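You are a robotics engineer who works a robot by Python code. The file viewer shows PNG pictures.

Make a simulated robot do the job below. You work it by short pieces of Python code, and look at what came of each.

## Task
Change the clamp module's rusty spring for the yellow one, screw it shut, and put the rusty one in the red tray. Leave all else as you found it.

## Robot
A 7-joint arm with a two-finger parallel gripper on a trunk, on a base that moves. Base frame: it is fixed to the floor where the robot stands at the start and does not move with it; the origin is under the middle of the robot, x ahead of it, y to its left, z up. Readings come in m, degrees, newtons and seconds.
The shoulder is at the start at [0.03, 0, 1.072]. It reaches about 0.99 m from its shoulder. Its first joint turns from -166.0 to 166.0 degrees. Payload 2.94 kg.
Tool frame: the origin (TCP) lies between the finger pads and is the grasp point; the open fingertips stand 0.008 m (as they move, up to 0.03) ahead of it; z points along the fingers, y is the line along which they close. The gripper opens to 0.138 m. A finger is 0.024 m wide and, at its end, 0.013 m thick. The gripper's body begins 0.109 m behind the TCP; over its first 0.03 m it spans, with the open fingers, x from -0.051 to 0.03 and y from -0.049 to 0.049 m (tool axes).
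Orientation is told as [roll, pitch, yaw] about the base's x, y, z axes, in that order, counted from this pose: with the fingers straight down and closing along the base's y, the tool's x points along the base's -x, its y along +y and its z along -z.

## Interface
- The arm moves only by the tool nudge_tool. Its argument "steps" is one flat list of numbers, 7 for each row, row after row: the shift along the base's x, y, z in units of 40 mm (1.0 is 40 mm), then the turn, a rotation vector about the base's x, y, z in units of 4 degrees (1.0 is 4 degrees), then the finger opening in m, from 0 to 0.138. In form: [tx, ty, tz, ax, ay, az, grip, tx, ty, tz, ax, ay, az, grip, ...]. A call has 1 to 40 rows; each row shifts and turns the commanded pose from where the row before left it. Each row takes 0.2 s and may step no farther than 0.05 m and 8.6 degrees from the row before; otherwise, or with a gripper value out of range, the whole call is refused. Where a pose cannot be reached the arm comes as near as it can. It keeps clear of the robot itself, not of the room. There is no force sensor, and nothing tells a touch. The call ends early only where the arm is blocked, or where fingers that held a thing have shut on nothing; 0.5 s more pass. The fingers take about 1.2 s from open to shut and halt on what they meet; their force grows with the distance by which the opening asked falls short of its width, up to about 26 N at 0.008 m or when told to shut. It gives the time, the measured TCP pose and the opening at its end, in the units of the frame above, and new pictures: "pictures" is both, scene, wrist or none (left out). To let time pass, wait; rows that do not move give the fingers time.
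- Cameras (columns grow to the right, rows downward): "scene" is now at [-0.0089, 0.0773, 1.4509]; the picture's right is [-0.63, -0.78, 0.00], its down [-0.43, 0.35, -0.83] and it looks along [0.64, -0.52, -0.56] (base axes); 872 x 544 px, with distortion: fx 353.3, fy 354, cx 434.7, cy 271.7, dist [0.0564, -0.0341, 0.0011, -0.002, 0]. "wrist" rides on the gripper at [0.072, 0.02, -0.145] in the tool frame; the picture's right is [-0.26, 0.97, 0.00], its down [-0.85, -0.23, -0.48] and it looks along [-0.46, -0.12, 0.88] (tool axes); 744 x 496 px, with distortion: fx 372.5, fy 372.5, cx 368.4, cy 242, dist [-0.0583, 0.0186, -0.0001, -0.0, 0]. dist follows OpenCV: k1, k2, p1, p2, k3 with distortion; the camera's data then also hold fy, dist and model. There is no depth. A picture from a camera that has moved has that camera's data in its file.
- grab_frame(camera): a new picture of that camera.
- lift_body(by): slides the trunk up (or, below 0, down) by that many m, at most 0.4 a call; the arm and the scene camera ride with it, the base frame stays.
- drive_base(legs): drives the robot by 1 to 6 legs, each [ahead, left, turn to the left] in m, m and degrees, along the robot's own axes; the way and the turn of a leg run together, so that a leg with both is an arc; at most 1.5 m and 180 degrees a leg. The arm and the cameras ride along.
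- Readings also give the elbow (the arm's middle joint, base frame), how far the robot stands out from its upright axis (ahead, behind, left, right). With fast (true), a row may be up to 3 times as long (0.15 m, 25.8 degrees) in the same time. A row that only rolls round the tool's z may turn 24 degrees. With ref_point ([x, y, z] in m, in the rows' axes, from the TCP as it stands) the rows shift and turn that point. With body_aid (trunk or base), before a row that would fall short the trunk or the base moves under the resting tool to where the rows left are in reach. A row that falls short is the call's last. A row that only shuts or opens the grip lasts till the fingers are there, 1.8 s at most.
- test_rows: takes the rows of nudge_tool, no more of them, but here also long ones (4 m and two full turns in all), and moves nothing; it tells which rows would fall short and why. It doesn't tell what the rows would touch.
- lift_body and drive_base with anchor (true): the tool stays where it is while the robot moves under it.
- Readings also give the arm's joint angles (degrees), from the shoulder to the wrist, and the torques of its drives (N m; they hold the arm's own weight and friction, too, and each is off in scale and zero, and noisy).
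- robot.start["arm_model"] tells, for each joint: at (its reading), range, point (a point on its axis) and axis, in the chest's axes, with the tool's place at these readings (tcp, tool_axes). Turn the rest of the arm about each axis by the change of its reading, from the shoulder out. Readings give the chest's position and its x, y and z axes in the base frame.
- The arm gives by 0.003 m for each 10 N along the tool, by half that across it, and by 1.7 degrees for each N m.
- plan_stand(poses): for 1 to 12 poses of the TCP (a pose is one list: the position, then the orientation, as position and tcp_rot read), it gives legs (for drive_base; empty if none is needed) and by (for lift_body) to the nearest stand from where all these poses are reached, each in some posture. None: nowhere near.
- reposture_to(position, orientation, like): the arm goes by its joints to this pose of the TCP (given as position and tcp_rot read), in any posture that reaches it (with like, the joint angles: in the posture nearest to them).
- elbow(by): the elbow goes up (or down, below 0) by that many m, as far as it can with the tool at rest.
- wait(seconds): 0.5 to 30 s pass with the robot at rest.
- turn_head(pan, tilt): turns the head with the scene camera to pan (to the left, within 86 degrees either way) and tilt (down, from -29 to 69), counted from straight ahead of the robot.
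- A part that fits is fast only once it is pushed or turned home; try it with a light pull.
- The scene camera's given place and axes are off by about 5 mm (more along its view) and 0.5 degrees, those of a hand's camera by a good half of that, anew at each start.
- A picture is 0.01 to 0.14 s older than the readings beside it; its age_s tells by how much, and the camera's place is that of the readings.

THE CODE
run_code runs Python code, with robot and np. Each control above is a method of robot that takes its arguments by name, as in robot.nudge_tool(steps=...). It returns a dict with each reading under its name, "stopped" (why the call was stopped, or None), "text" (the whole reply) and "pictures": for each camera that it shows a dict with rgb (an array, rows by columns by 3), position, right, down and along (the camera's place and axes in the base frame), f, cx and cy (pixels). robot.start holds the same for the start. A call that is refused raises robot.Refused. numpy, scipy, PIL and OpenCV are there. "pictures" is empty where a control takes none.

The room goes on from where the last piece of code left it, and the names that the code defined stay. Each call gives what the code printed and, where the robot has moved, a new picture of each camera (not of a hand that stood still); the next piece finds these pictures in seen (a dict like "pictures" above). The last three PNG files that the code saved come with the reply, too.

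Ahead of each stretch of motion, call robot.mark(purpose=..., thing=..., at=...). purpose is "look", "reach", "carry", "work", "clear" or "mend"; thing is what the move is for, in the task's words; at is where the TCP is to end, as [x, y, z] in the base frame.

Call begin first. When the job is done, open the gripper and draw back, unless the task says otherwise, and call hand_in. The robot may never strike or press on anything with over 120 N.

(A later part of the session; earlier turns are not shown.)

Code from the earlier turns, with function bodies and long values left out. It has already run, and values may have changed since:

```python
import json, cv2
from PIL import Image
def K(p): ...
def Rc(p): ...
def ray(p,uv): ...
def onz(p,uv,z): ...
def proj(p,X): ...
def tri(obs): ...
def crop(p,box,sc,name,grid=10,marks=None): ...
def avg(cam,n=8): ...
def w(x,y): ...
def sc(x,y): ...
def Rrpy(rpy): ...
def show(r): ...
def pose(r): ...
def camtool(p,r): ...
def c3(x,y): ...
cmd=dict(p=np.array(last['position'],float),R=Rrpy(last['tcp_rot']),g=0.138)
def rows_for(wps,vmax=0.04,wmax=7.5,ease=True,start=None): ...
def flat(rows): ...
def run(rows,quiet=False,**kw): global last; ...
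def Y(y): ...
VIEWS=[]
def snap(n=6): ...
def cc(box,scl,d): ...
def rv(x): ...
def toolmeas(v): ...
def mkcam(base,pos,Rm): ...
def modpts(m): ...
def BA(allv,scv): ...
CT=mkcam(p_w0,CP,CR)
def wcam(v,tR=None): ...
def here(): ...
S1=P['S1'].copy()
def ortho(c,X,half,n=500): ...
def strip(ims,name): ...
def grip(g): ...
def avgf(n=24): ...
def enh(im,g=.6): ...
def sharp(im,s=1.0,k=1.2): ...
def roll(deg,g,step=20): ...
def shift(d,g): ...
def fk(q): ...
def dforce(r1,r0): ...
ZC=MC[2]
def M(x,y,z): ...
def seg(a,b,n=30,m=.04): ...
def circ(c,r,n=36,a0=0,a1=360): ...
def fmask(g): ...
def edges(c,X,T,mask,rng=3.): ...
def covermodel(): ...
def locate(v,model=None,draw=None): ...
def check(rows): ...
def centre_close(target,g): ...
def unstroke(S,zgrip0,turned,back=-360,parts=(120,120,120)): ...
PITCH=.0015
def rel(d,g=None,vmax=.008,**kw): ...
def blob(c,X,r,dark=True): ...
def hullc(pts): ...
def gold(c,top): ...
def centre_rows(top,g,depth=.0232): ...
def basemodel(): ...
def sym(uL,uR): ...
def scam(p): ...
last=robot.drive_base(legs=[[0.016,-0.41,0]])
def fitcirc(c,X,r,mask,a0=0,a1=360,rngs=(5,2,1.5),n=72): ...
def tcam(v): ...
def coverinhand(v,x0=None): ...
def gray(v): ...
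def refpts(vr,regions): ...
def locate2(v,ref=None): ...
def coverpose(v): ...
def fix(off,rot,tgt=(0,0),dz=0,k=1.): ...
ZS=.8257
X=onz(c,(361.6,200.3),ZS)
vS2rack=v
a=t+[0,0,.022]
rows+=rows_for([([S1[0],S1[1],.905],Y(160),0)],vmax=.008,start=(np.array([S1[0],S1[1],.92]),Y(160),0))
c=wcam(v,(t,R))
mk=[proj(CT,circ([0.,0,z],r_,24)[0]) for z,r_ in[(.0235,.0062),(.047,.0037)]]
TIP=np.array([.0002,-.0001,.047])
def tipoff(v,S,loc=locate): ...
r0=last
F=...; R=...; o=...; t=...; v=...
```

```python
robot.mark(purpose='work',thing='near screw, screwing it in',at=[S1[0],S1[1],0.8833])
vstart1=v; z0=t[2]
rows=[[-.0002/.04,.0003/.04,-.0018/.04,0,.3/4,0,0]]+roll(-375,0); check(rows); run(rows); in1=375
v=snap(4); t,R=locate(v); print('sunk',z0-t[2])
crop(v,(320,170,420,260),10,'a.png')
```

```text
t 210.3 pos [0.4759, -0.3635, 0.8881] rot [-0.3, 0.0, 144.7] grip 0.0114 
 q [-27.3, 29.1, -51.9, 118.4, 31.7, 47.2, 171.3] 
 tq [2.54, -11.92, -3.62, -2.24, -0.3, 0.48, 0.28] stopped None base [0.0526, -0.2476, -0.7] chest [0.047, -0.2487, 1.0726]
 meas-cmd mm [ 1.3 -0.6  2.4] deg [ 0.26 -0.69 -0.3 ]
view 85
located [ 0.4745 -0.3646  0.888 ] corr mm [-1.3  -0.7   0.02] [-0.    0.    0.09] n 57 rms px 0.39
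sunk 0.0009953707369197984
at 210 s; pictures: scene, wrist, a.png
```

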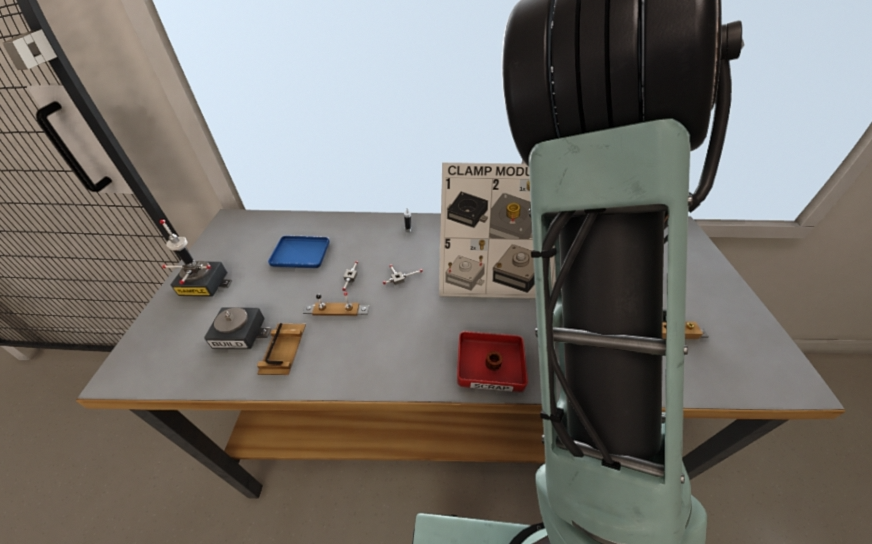

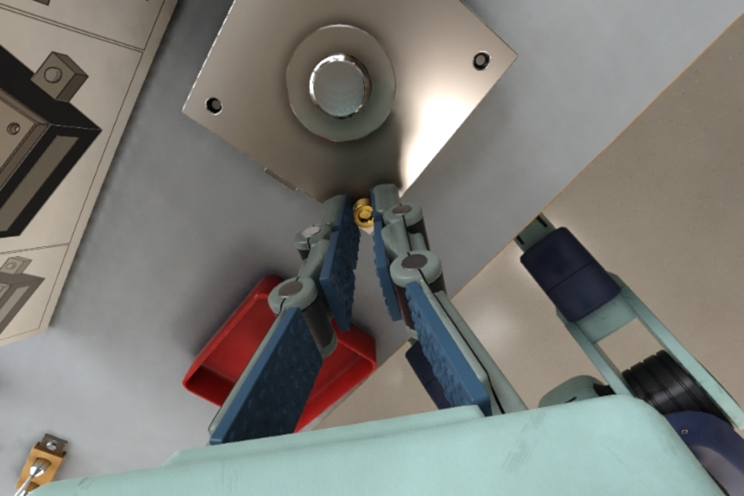

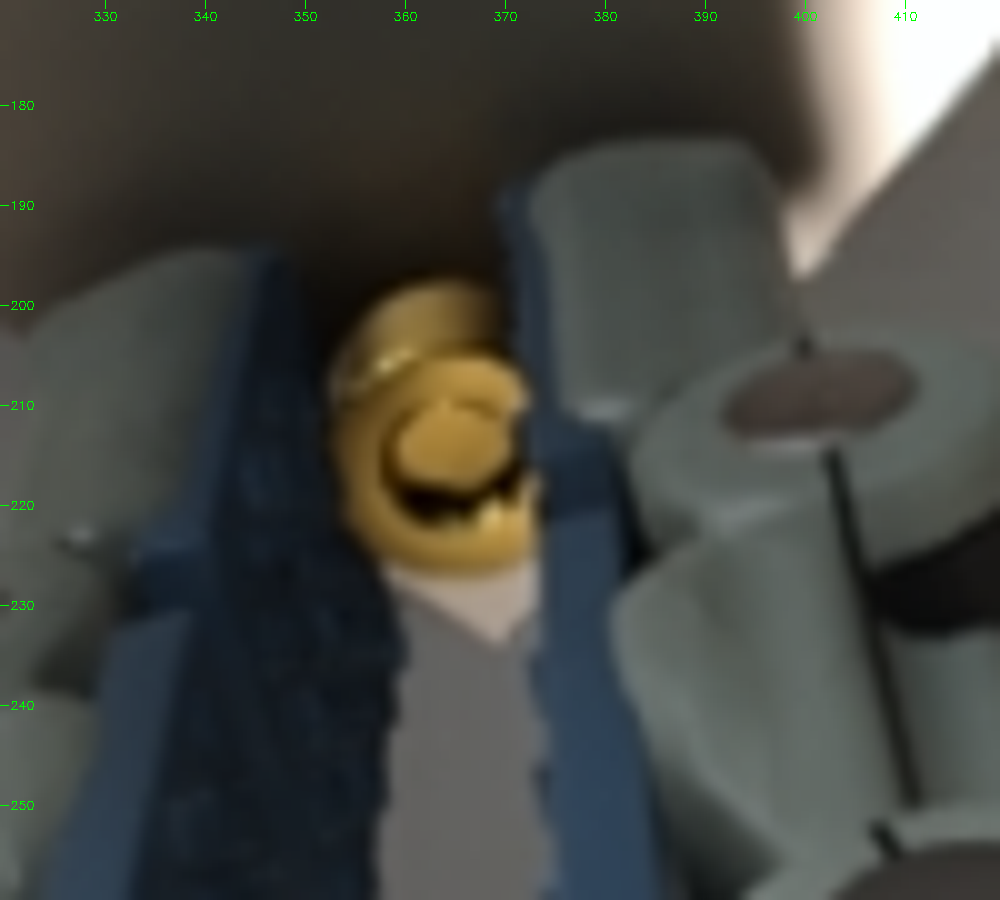

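```python
r0=last; zb=t[2]
run(shift([0,0,.0035],0)); F=dforce(last,r0); v=snap(4); t,R=locate(v); print(F,'rose',t[2]-zb)
```

```text
t 210.7 pos [0.4759, -0.3634, 0.8882] rot [-0.2, 0.0, 144.7] grip 0.0114 
 q [-29.3, 30.0, -54.3, 118.5, 33.3, 48.0, 170.0] 
 tq [1.78, -14.12, -3.9, -3.49, -0.09, 1.11, 0.31] stopped None base [0.0526, -0.2477, -0.7] chest [0.0485, -0.2494, 1.0727]
 meas-cmd mm [ 1.3 -0.5 -1. ] deg [ 0.18 -0.64 -0.3 ]
view 86
located [ 0.4745 -0.3646  0.888 ] corr mm [-1.26 -0.78  0.01] [-0.    0.    0.07] n 56 rms px 0.36
[-0.9  2.1  7.6] rose 8.458657086429788e-06
at 211 s; pictures: scene, wrist
```

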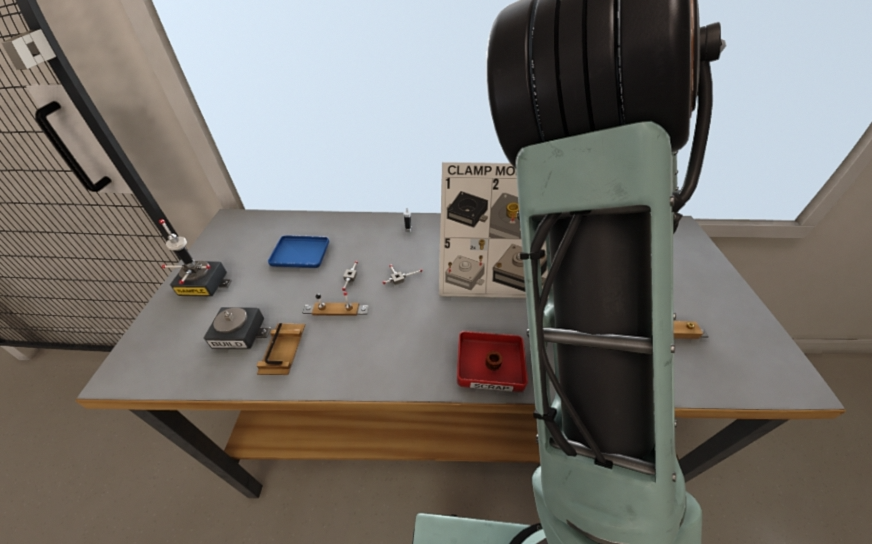

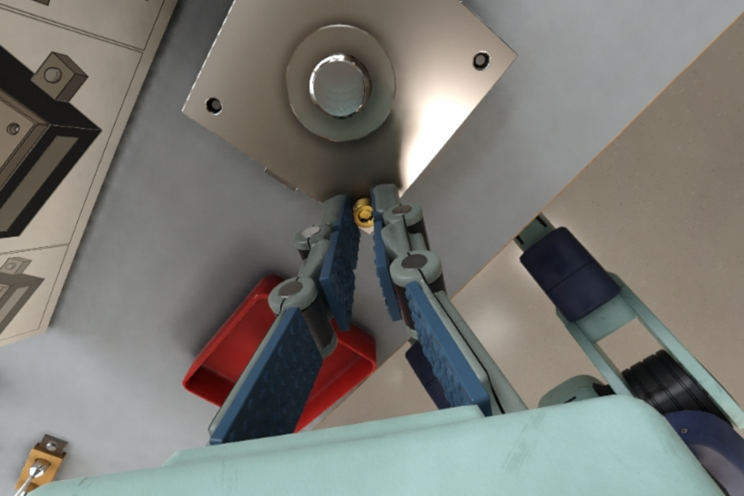

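```python
def instroke(S,zt,back,fwd,loc=locate,first=None):
    rows=(first or [])+grip(.019)+roll(back,.019,23); check(rows); run(rows,quiet=True)
    v=snap(4); t,R=loc(v); d=np.array([S[0],S[1],zt])-t; d[:2]-=R[:2,2]*.026
    print('centre by',(d*1e3).round(1),'tilt',np.degrees(R[:2,2]).round(2)); assert np.abs(d).max()<.004
    run((shift(d*[.8,.8,1],.019) if np.abs(d).max()>.0005 else [])+grip(0),quiet=True); cmd['p']=np.array([S[0],S[1],zt])
    v0=snap(4); z0=loc(v0)[0][2]
    if fwd:
        run(shift([0,0,-PITCH*fwd/360-.0005],0)+roll(-fwd,0))
        v1=snap(4); print('SUNK',round(z0-loc(v1)[0][2],4))
    return v
va=instroke(S1,.8878,370,370,first=[[0,0,-.001/.04,-.1/4,.35/4,0,0]]); cmd['R']=Y(-215); in1+=370
vb=instroke(S1,.8863,370,370); in1+=370
strip([cv2.resize(q['rgb'][180:250,330:400],None,fx=7,fy=7,interpolation=cv2.INTER_CUBIC) for q in(va,vb,VIEWS[-1])],'a.png')
```

```text
view 87
located [ 0.4739 -0.3632  0.8881] corr mm [-0.63 -0.63 -0.25] [-0.01  0.01 -0.06] n 60 rms px 0.4
centre by [ 1.  -0.3 -0.3] tilt [-0.8  -0.35]
view 88
located [ 0.4747 -0.3637  0.8878] corr mm [ 0.41 -0.77 -0.64] [0.   0.   0.01] n 60 rms px 0.39
t 220.8 pos [0.475, -0.3625, 0.8866] rot [0.2, -0.7, 144.8] grip 0.0115 
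 q [-33.7, 35.0, -61.1, 117.8, 39.5, 51.8, 164.8] 
 tq [2.12, -14.0, -4.91, -3.67, 0.24, -0.07, 0.27] stopped None base [0.0526, -0.2477, -0.7] chest [0.0475, -0.2491, 1.0731]
 meas-cmd mm [0.5 1.2 0.8] deg [ 0.35 -0.18 -0.2 ]
view 89
located [ 0.4745 -0.364   0.8868] corr mm [-0.83 -1.47  0.95] [-0.01 -0.01  0.07] n 54 rms px 0.47
SUNK 0.001
view 90
located [ 0.4747 -0.3636  0.8857] corr mm [-0.61 -0.51 -0.42] [-0.    0.01 -0.03] n 62 rms px 0.41
centre by [0.1 0.  0.6] tilt [-0.66 -0.31]
view 91
located [ 0.4749 -0.3641  0.8861] corr mm [-1.25 -0.43 -0.32] [-0.    0.01  0.02] n 59 rms px 0.43
t 230.5 pos [0.4749, -0.3637, 0.886] rot [0.4, -0.3, 144.7] grip 0.0113 
 q [-34.2, 35.3, -61.6, 118.1, 40.2, 51.4, 164.5] 
 tq [1.63, -13.04, -4.62, -3.32, 0.17, 0.05, 0.28] stopped None base [0.0526, -0.2477, -0.7] chest [0.0475, -0.2491, 1.0731]
 meas-cmd mm [0.4 0.  1.7] deg [-0.15  0.48 -0.3 ]
view 92
located [ 0.4748 -0.3643  0.8856] corr mm [-0.2  -0.72  0.05] [-0.   -0.    0.06] n 54 rms px 0.42
SUNK 0.0005
at 231 s; pictures: scene, wrist, a.png
```

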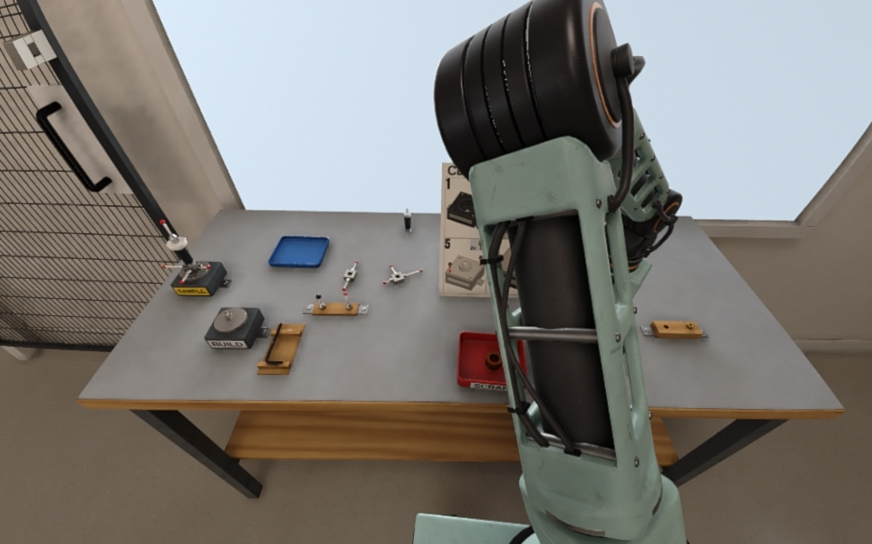

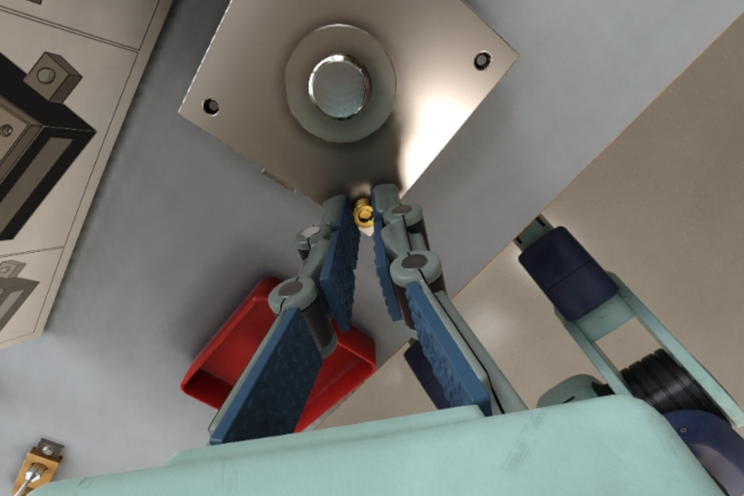

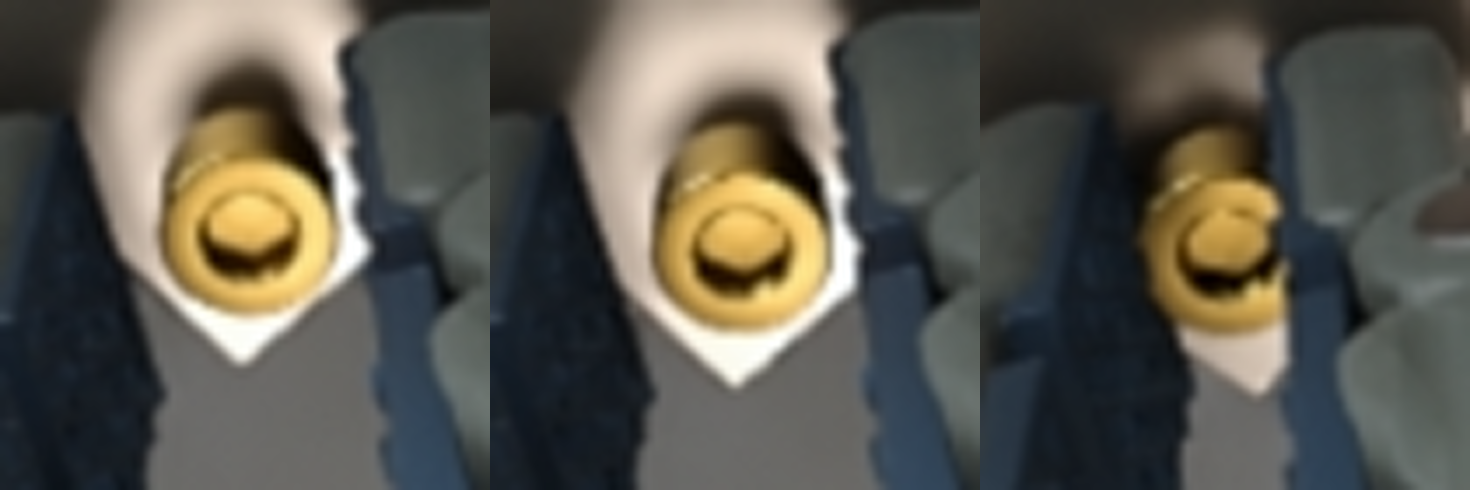

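```python
run(grip(.019),quiet=True)
vc=instroke(S1,.8848,370,0,first=[[0,0,.0003/.04,.3/4,-.7/4,0,.019]]); cmd['R']=Y(155)
vg=VIEWS[-1]; print(last['joint torques'],last['grip_width'])
run(shift([0,0,-.0016],0)+roll(-290,0)); in1+=290
ims=[vc,vg,snap(4)]
for k in range(4):
    run([[0,0,0,0,0,-10/4,0]]*2); in1+=20; ims.append(snap(4)); print('in',in1)
    if last['stopped'] or last['joint torques'][6]>.40: break
strip([cv2.resize(enh(q['rgb'][195:240,345:385]),None,fx=6,fy=6,interpolation=cv2.INTER_CUBIC) for q in ims],'a.png')
```

```text
view 93
located [ 0.4744 -0.3643  0.885 ] corr mm [-1.25 -0.95 -0.5 ] [-0.01  0.02 -0.02] n 56 rms px 0.41
centre by [ 0.1  0.5 -0.2] tilt [0.06 0.11]
view 94
located [ 0.4754 -0.3646  0.8854] corr mm [-0.54 -1.43 -0.72] [-0.01  0.01 -0.01] n 57 rms px 0.42
[1.37, -15.01, 1.2, -4.52, 0.3, 0.08, 0.27] 0.0116
t 239.9 pos [0.4742, -0.3627, 0.8848] rot [0.0, -0.1, -135.4] grip 0.0116 
 q [-21.1, 26.4, -43.5, 118.4, 25.8, 44.9, 96.6] 
 tq [2.22, -12.2, -3.52, -3.15, -0.31, 0.72, 0.26] stopped None base [0.0526, -0.2477, -0.7] chest [0.047, -0.2496, 1.0718]
 meas-cmd mm [-0.3  1.   1.6] deg [-0.07  0.07 -0.4 ]
view 95
t 240.6 pos [0.4743, -0.3631, 0.8848] rot [-0.3, 0.0, -155.5] grip 0.0116 
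 q [-24.5, 28.1, -48.0, 118.4, 29.4, 46.0, 113.7] 
 tq [2.48, -11.76, -3.65, -1.91, -0.35, 0.7, 0.21] stopped None base [0.0526, -0.2476, -0.7] chest [0.0468, -0.2495, 1.0718]
 meas-cmd mm [-0.2  0.6  1.6] deg [ 0.27  0.13 -0.5 ]
view 96
in 1425
t 241.3 pos [0.4746, -0.3639, 0.8848] rot [-0.1, 0.1, -175.5] grip 0.0116 
 q [-27.8, 30.0, -52.6, 118.4, 33.0, 47.4, 130.5] 
 tq [2.26, -12.54, -3.82, -2.58, -0.31, 0.99, 0.26] stopped None base [0.0526, -0.2477, -0.7] chest [0.047, -0.2496, 1.0717]
 meas-cmd mm [ 0.1 -0.2  1.6] deg [ 0.11 -0.09 -0.5 ]
view 97
in 1445
t 242.0 pos [0.4746, -0.3642, 0.8848] rot [-0.2, 0.0, 164.6] grip 0.0116 
 q [-31.0, 32.4, -57.1, 118.5, 36.8, 48.9, 147.1] 
 tq [2.4, -12.17, -4.27, -2.44, -0.37, 0.85, 0.32] stopped None base [0.0526, -0.2476, -0.7] chest [0.047, -0.2496, 1.0718]
 meas-cmd mm [ 0.1 -0.5  1.6] deg [ 0.19 -0.05 -0.4 ]
view 98
in 1465
t 242.7 pos [0.4741, -0.3643, 0.8848] rot [0.1, 0.1, 145.1] grip 0.0119 
 q [-34.1, 34.9, -61.5, 118.6, 40.5, 50.7, 163.6] 
 tq [1.75, -12.42, -4.15, -1.96, 0.09, 0.89, 0.41] stopped None base [0.0526, -0.2477, -0.7] chest [0.047, -0.2498, 1.0718]
 meas-cmd mm [-0.4 -0.6  1.6] deg [-0.14 -0.02  0.1 ]
view 99
in 1485
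at 243 s; pictures: scene, wrist, a.png
```

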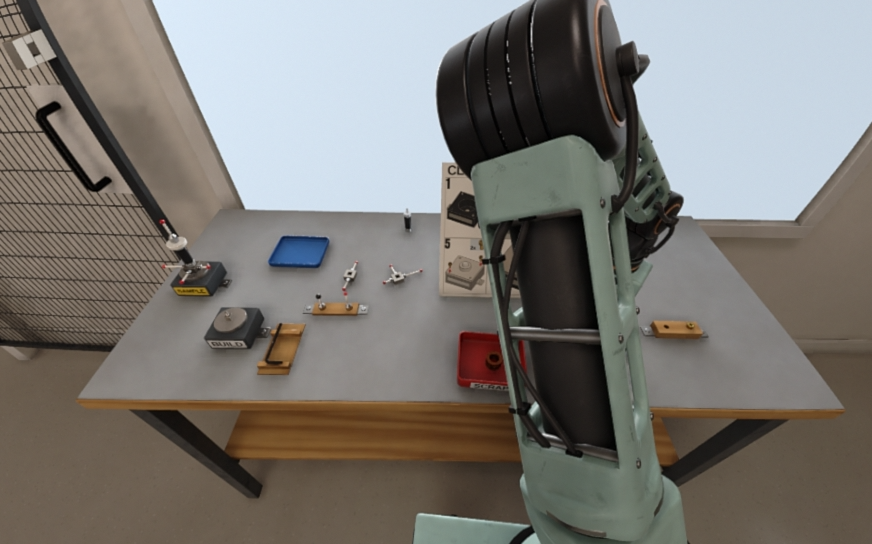

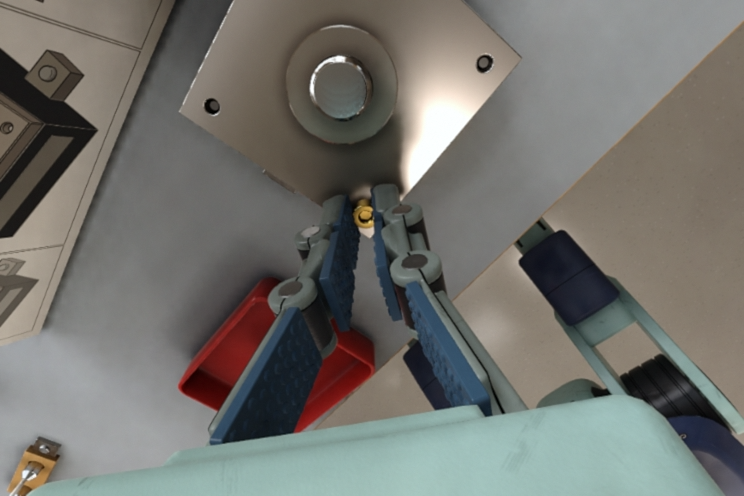

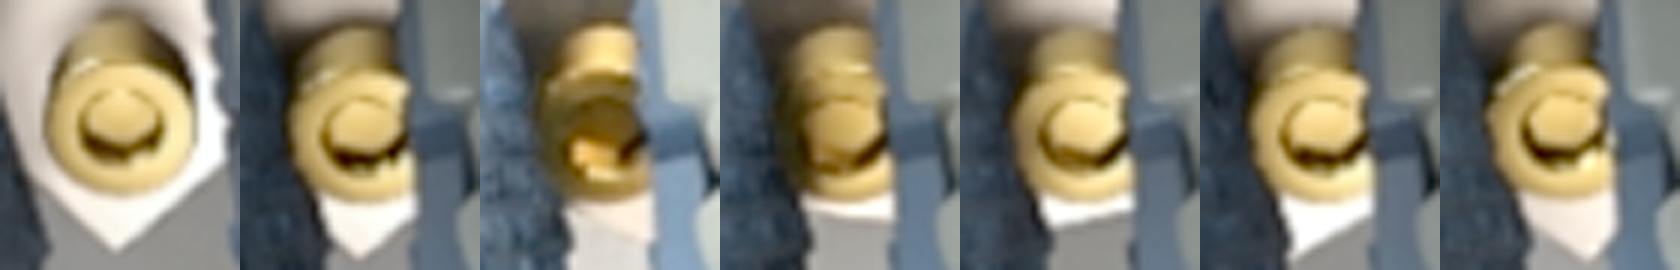

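```python
def orth(v,S,half=.008,n=380):
    if 'tR' not in v: locate(v)
    c=wcam(v,v['tR']); c['rgb']=sharp(v['rgb']); im=enh(ortho(c,S,half,n),.8).copy(); cv2.drawMarker(im,(n//2,n//2),(255,0,255),0,8); return im
VIEWS[99]['rgb']=np.clip(avgf(16)+.5,0,255).astype(np.uint8)
Image.fromarray(np.vstack([np.hstack([orth(VIEWS[i],S1) for i in(3,4,93,94)]),np.hstack([orth(VIEWS[i],S1) for i in(96,97,98,99)])])).save('a.png')
```

```text
located [ 0.4755 -0.3637  0.8844] corr mm [ 0.39 -0.65  0.09] [-0.01  0.    0.03] n 66 rms px 0.41
located [ 0.4756 -0.3639  0.8843] corr mm [ 0.13 -0.28 -0.42] [ 0.    0.01 -0.01] n 55 rms px 0.51
located [ 0.4754 -0.3644  0.8842] corr mm [-0.24 -0.88 -0.39] [0.   0.01 0.03] n 56 rms px 0.48
located [ 0.475  -0.3645  0.8845] corr mm [-0.47 -0.66 -0.12] [-0.    0.    0.08] n 55 rms px 0.48
at 243 s; pictures: a.png
```

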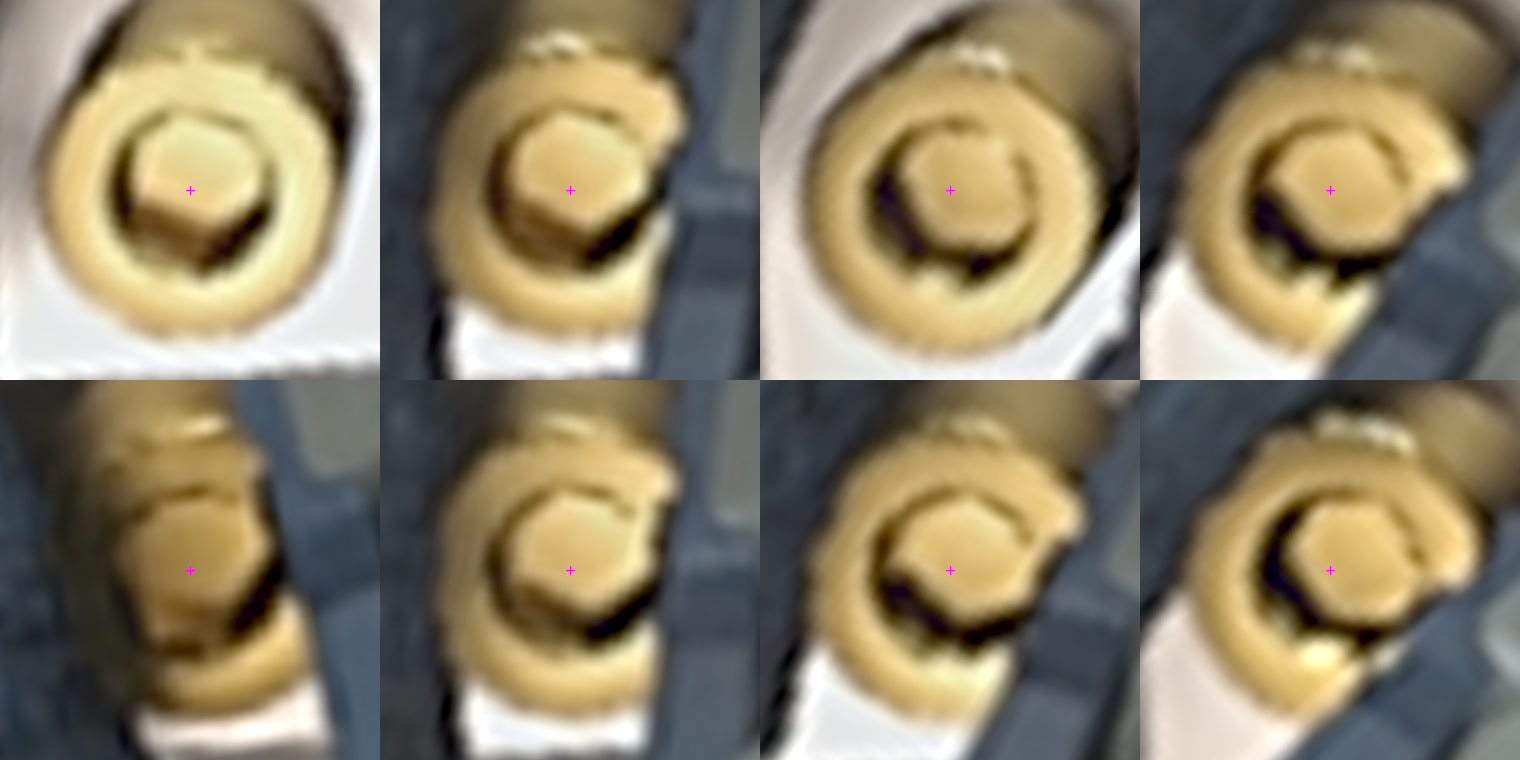

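```python
run(shift([0,0,.001],0)+grip(.019),quiet=True)
vd=instroke(S1,.8836,50,0); ims=[vd,VIEWS[-1]]; print(last['joint torques'],last['grip_width'])
for k in range(2):
    run([[0,0,0,0,0,-7.5/4,0]]*2); ims.append(snap(8))
    if last['stopped']: break
Image.fromarray(np.hstack([orth(q,S1) for q in ims])).save('a.png')
```

```text
view 100
located [ 0.475  -0.3641  0.8846] corr mm [ 0.03 -0.22 -0.67] [0.01 0.01 0.01] n 58 rms px 0.48
centre by [-0.4  0.4 -1. ] tilt [-0.25 -0.02]
view 101
located [ 0.4752 -0.3637  0.8836] corr mm [-0.29  0.04 -0.37] [0.01 0.01 0.02] n 57 rms px 0.47
[1.93, -14.7, -2.94, -4.11, 0.28, 0.49, 0.27] 0.013
t 246.4 pos [0.4748, -0.3635, 0.8852] rot [-0.3, 0.1, 180.0] grip 0.0131 
 q [-28.4, 30.3, -53.3, 118.6, 33.7, 47.4, 134.3] 
 tq [2.74, -13.17, -3.72, -4.21, -0.06, 0.55, 0.35] stopped None base [0.0526, -0.2476, -0.7] chest [0.047, -0.2497, 1.0717]
 meas-cmd mm [0.3 0.2 1.6] deg [ 0.3 -0.1  0. ]
view 102
t 247.2 pos [0.4748, -0.3636, 0.8853] rot [-0.3, -0.1, 164.8] grip 0.013 
 q [-30.7, 32.0, -56.7, 118.6, 36.7, 48.7, 146.9] 
 tq [1.77, -13.41, -4.67, -4.38, 0.15, 0.19, 0.26] stopped None base [0.0526, -0.2476, -0.7] chest [0.0469, -0.2496, 1.0717]
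 meas-cmd mm [0.3 0.1 1.7] deg [ 0.32  0.02 -0.2 ]
view 103
located [ 0.4746 -0.3641  0.884 ] corr mm [-0.47 -0.99 -0.96] [0.   0.01 0.  ] n 55 rms px 0.63
located [ 0.4745 -0.3641  0.8839] corr mm [-0.63 -0.33 -0.95] [0.   0.01 0.02] n 56 rms px 0.43
at 247 s; pictures: scene, wrist, a.png
```

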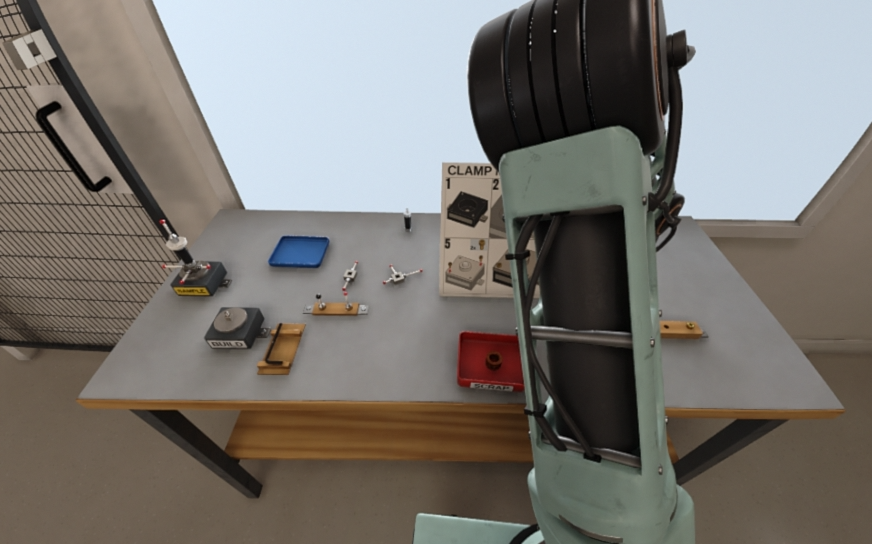

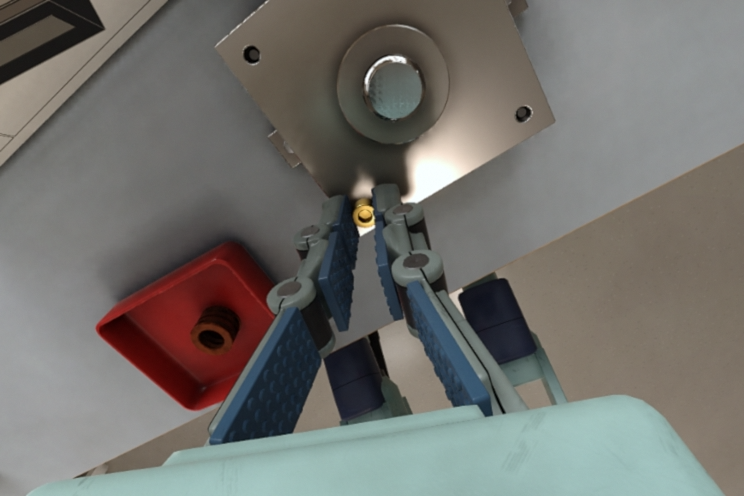

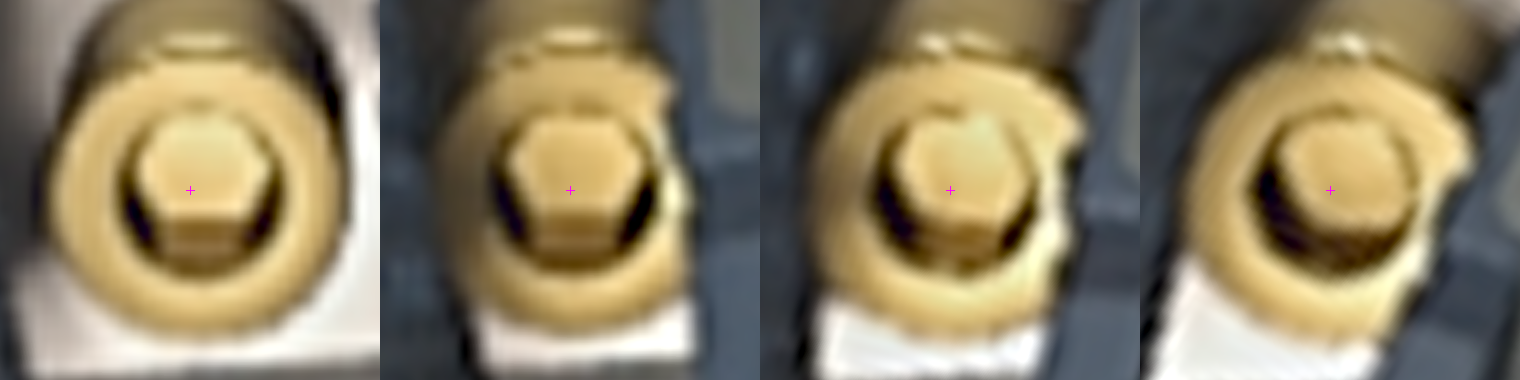

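```python
VIEWS[103]['rgb']=np.clip(avgf(24)+.5,0,255).astype(np.uint8)
def hexangle(v,S,tR=None,show=False):
    """fit the socket's floor outline (hex seen through a hex) for its angle, mod 60"""
    c=wcam(v,tR or v['tR']); n=96;half=.006; im=ortho(c,S,half,n).astype(np.float32); Yv=im[...,0]+im[...,1]
    g=np.linspace(half,-half,n); xx,yy=np.meshgrid(g,g,indexing='ij'); dirv=(c['position']-S)[:2]/(c['position']-S)[2]
    okc=(im[...,0]>im[...,2]*.95)|(Yv<50)
    def hx(x,y,a): return np.max([x*np.cos(a+k*np.pi/3)+y*np.sin(a+k*np.pi/3) for k in range(6)],0)
    out=[]
    for a in range(0,60,3):
        best=1e9;A=np.radians(a)
        for dx in np.arange(-.0006,.00061,.0002):
            for dy in np.arange(-.0006,.00061,.0002):
                x=xx-dx;y=yy-dy;m=(np.hypot(xx,yy)<.0044)&okc; op=np.hypot(x,y)<.0036
                fl=(hx(x,y,A)<.0031)&(hx(x-dirv[0]*.004,y-dirv[1]*.004,A)<.0031)
                sec=np.floor((np.arctan2(y-dirv[1]*.002,x-dirv[0]*.002)-A)/(np.pi/3)+.5).astype(int)%6
                Bs=[~op,fl]+[op&~fl&(sec==k) for k in range(6)]; Bs=[cv2.GaussianBlur(b.astype(np.float32),(0,0),2.6) for b in Bs]
                Bs+=[Bs[0]*xx*200,Bs[0]*yy*200,Bs[1]*xx*200,Bs[1]*yy*200]
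                Mx=np.stack([b[m] for b in Bs],1); r_=Yv[m]-Mx@np.linalg.lstsq(Mx,Yv[m],rcond=None)[0]; best=min(best,r_.std())
        out.append(best)
    out=np.array(out); return int(out.argmin()*3),round(float(out.min()),1),round(float(out.max()),1)
for i in(3,4,93,94,97,98,99,100,101,102,103): print(i,VIEWS[i]['r']['tcp_rot'][2],VIEWS[i]['r']['grip_width'],hexangle(VIEWS[i],S1))
Image.fromarray(np.hstack([orth(VIEWS[i],S1,.007,500) for i in(101,102,103)])).save('a.png')
```

```text
3 -180.0 0.0218 (36, 21.0, 34.0)
4 -179.7 0.012 (27, 45.3, 55.9)
93 154.9 0.0188 (51, 31.4, 37.2)
94 154.9 0.0116 (0, 44.3, 49.7)
97 -175.5 0.0116 (39, 45.1, 55.4)
98 164.6 0.0116 (15, 46.3, 54.2)
99 145.1 0.0119 (33, 43.8, 48.2)
100 -165.3 0.0188 (0, 15.3, 33.9)
101 -165.3 0.013 (57, 30.0, 37.9)
102 180.0 0.0131 (0, 30.9, 40.4)
103 164.8 0.013 (54, 20.1, 28.3)
at 247 s; pictures: a.png
```

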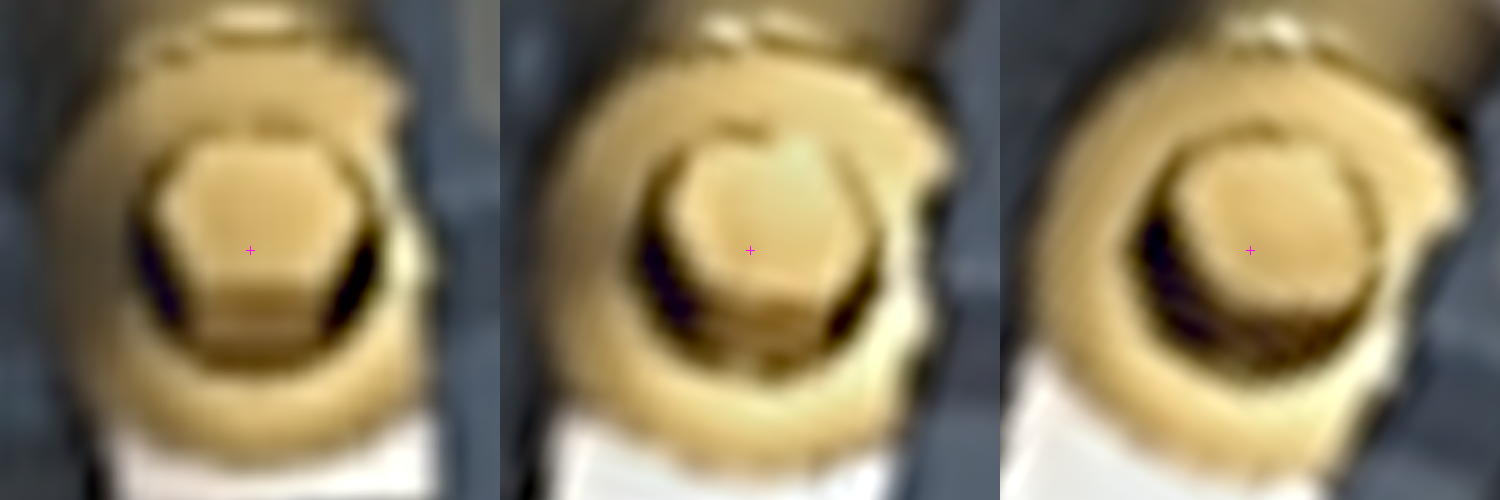

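```python
robot.mark(purpose='clear',thing='near screw',at=[S1[0],S1[1],0.915])
run(grip(.022)); v=snap(12); locate(v); print(hexangle(v,S1)); gold(wcam(v,v['tR']),S1)
Image.fromarray(np.hstack([orth(q,S1,.008,500) for q in(VIEWS[3],VIEWS[100],v)])).save('a.png')
```

```text
t 247.7 pos [0.4748, -0.3635, 0.8853] rot [-0.3, -0.1, 164.8] grip 0.0213 
 q [-30.7, 32.1, -56.7, 118.6, 36.7, 48.7, 146.9] 
 tq [2.61, -14.23, -4.25, -4.06, 0.05, 0.11, 0.17] stopped None base [0.0526, -0.2476, -0.7] chest [0.0469, -0.2496, 1.0717]
 meas-cmd mm [0.3 0.2 1.7] deg [ 0.32  0.02 -0.2 ]
view 104
located [ 0.4745 -0.3641  0.8839] corr mm [-0.63 -0.36 -0.86] [0.   0.01 0.03] n 59 rms px 0.48
(0, 24.5, 36.6)
gold [ 0.4745 -0.3639  0.8598] area ratio 0.98
at 248 s; pictures: scene, wrist, a.png
```

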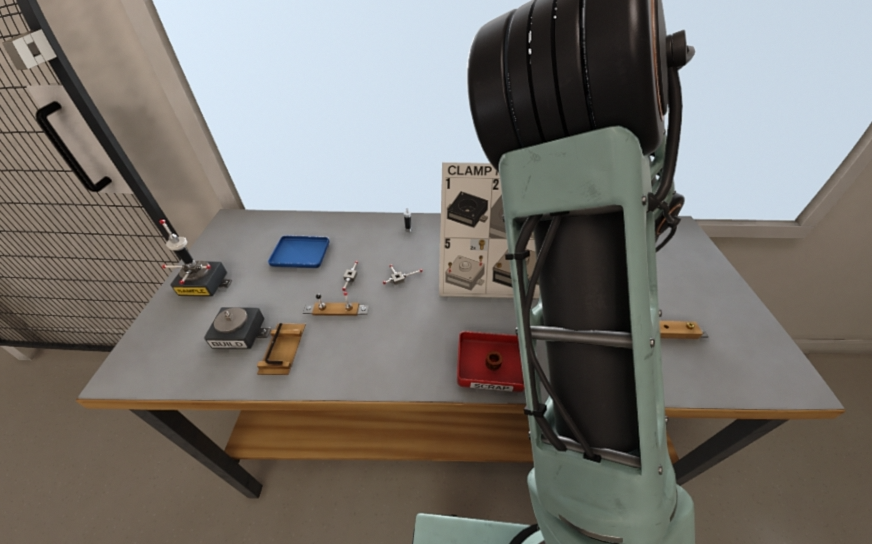

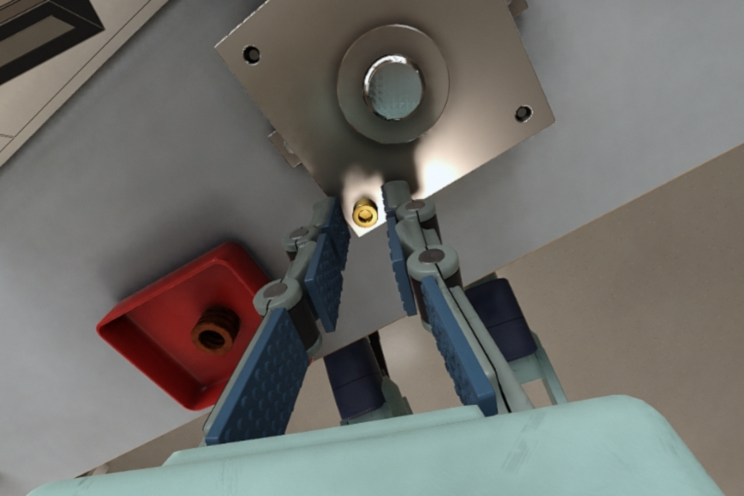

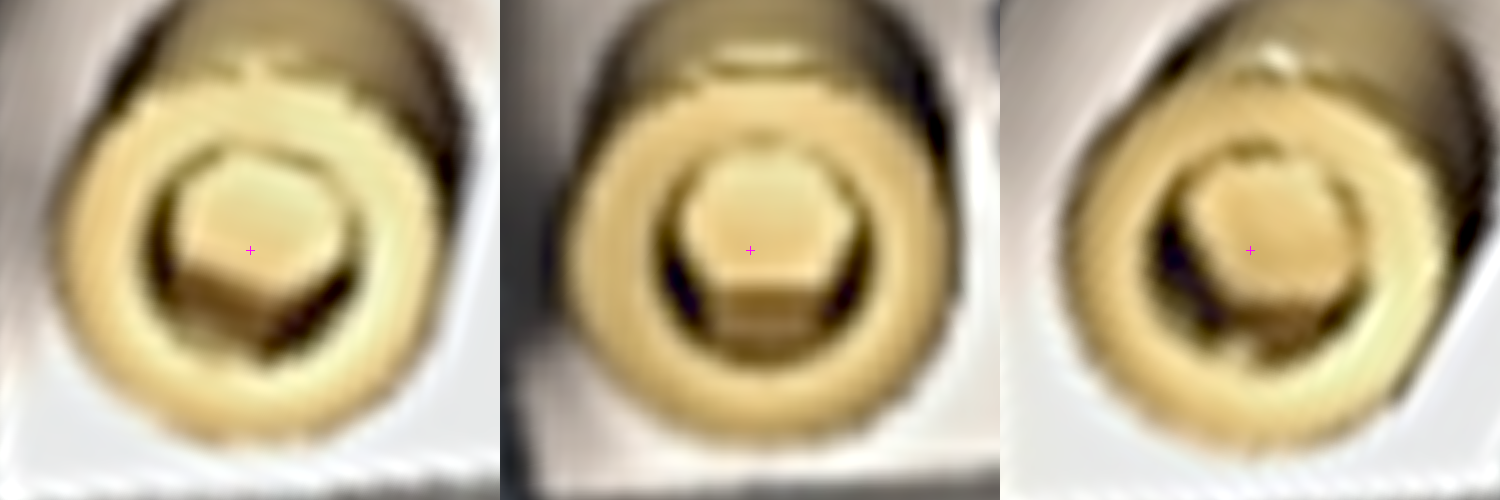

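```python
vS1done=v
X2=onz(wcam(vS2rack),(386.5,121),ZS); print(X2)
robot.mark(purpose='reach',thing='second screw in the rack',at=[X2[0],X2[1],0.849])
cmd['p']=v['tR'][0].copy()
rows=rows_for([([S1[0],S1[1],.90],Y(-185),.022),([S1[0],S1[1]-.015,.922],Y(-165),.022),([.50,-.48,.922],Y(-100),.022),([X2[0]-.005,X2[1]+.015,.895],Y(-30),.022),([X2[0],X2[1],.866],Y(-10),.022)],vmax=.03,wmax=8.4)
check(rows); run(rows)
va=snap(8); t,R=toolmeas(va); c=wcam(va); print(t)
crop(va,(320,160,420,250),12,'a.png',marks=np.vstack([proj(c,circ([X2[0],X2[1],z],.0062,24)[0]) for z in(ZS,)]+[proj(c,X2)]))
crop(vS2rack,(360,95,410,145),12,'b.png')
```

```text
[ 0.5463 -0.6167  0.8257]
t 252.9 pos [0.5447, -0.6173, 0.8645] rot [-0.2, 0.2, -10.2] grip 0.0213 
 q [29.0, 46.6, -13.8, 77.2, 11.6, 57.5, -35.2] 
 tq [2.14, -23.3, -2.12, -5.7, 0.09, 0.22, 0.22] stopped None base [0.0526, -0.2477, -0.7] chest [0.0481, -0.2494, 1.0735]
 meas-cmd mm [-1.6 -0.6 -1.5] deg [-0.16  0.23 -0.2 ]
view 105
[ 0.5452 -0.6178  0.8646]
at 253 s; pictures: scene, wrist, a.png, b.png
```

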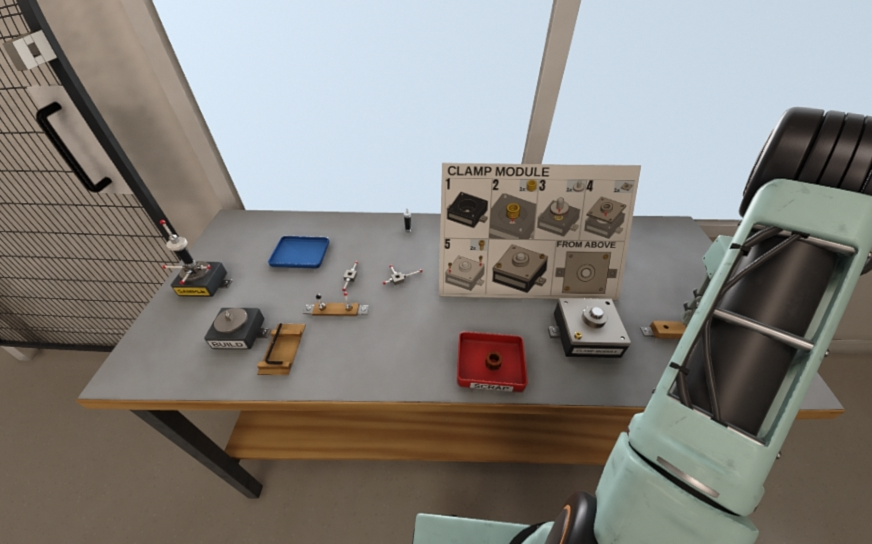

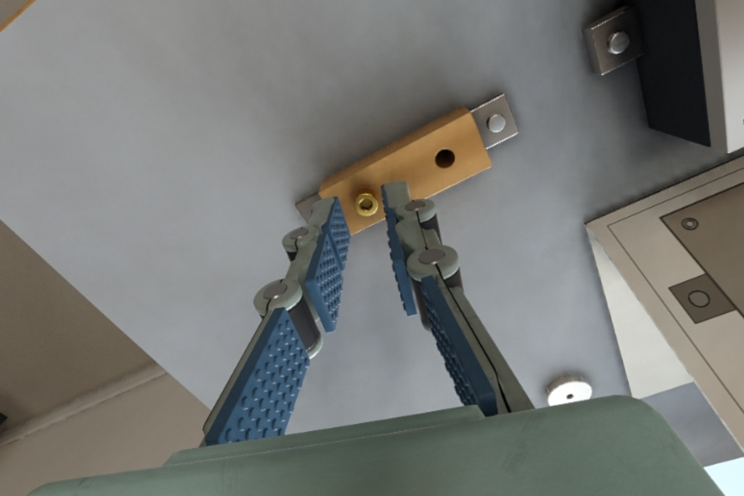

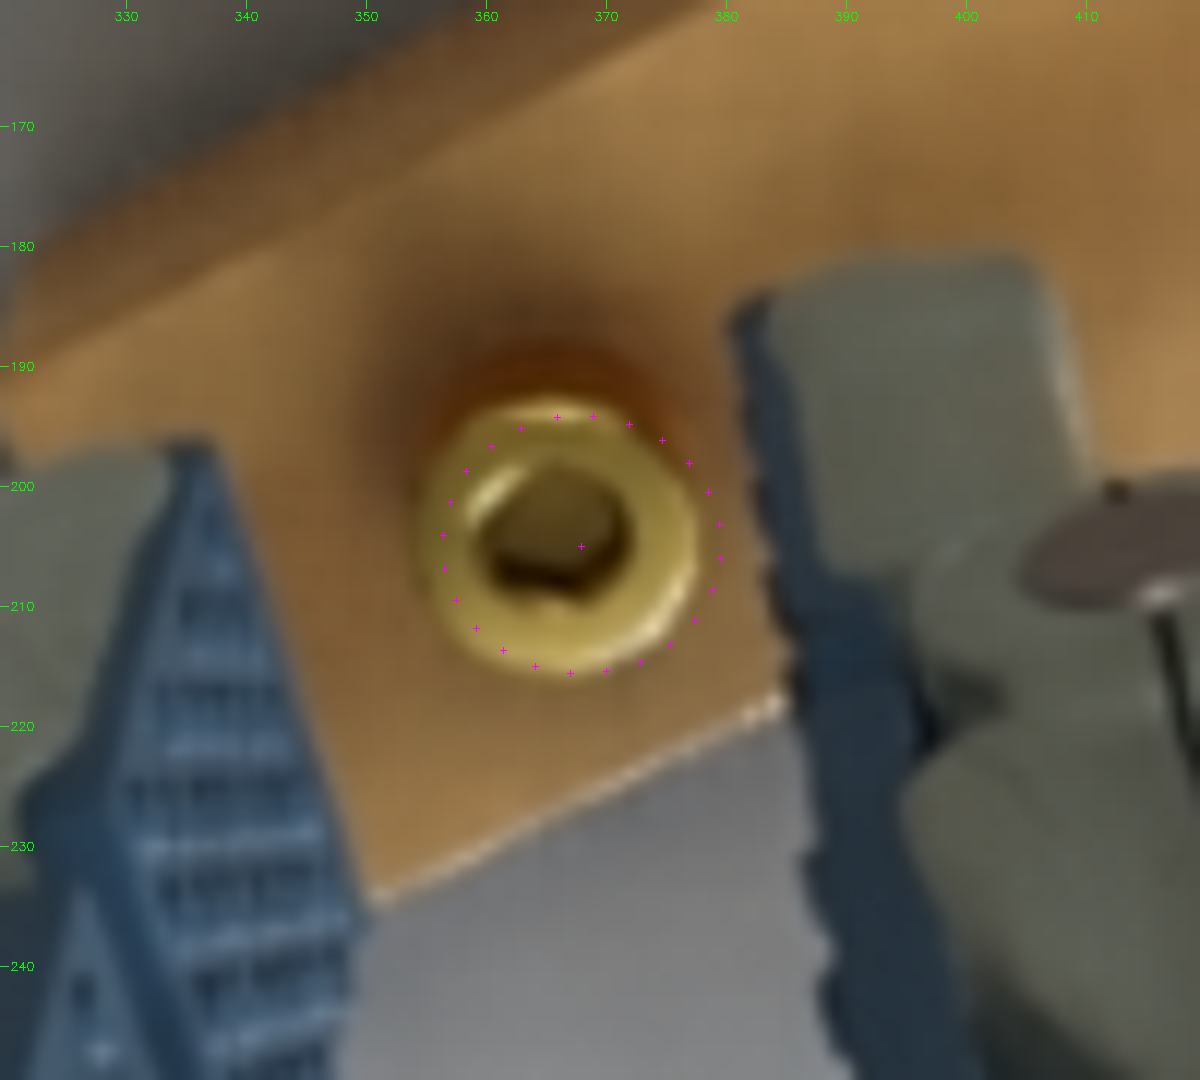

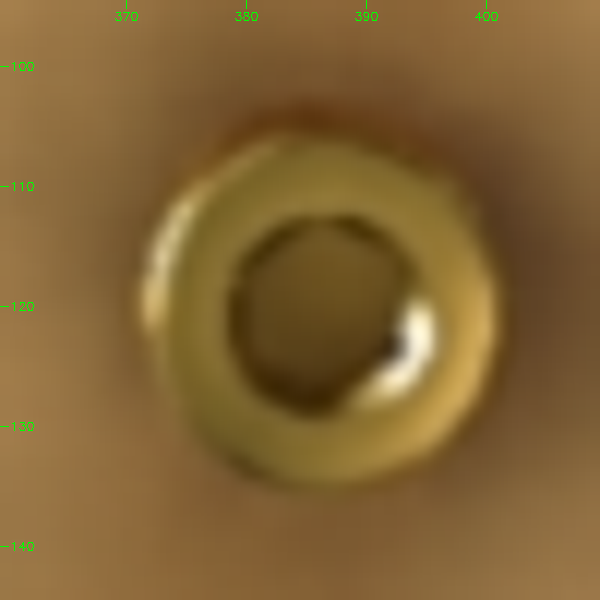

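```python
X=onz(c,(365.6,204.5),ZS+.0004); print(X); cmd['p']=t.copy()
run(rows_for([([X[0],X[1],ZS+.0239],Y(-10),.022)],vmax=.006))
v=snap(8); t,R=toolmeas(v); print(t)
crop(v,(320,170,420,260),12,'a.png',marks=np.vstack([proj(CT,circ([0,0,z],.0062,24)[0]) for z in(.0235,)]+[proj(CT,[0,0,.0235])]))
```

```text
[ 0.5453 -0.6177  0.8261]
t 254.2 pos [0.5469, -0.6153, 0.8511] rot [-0.3, 0.1, -10.1] grip 0.0213 
 q [28.9, 47.7, -13.6, 77.6, 11.7, 55.9, -35.0] 
 tq [2.26, -22.49, -1.94, -5.84, 0.1, 0.05, 0.25] stopped None base [0.0526, -0.2477, -0.7] chest [0.0482, -0.2492, 1.0734]
 meas-cmd mm [1.6 2.4 1.5] deg [-0.28  0.15 -0.1 ]
view 106
[ 0.5471 -0.6157  0.8509]
at 254 s; pictures: scene, wrist, a.png
```

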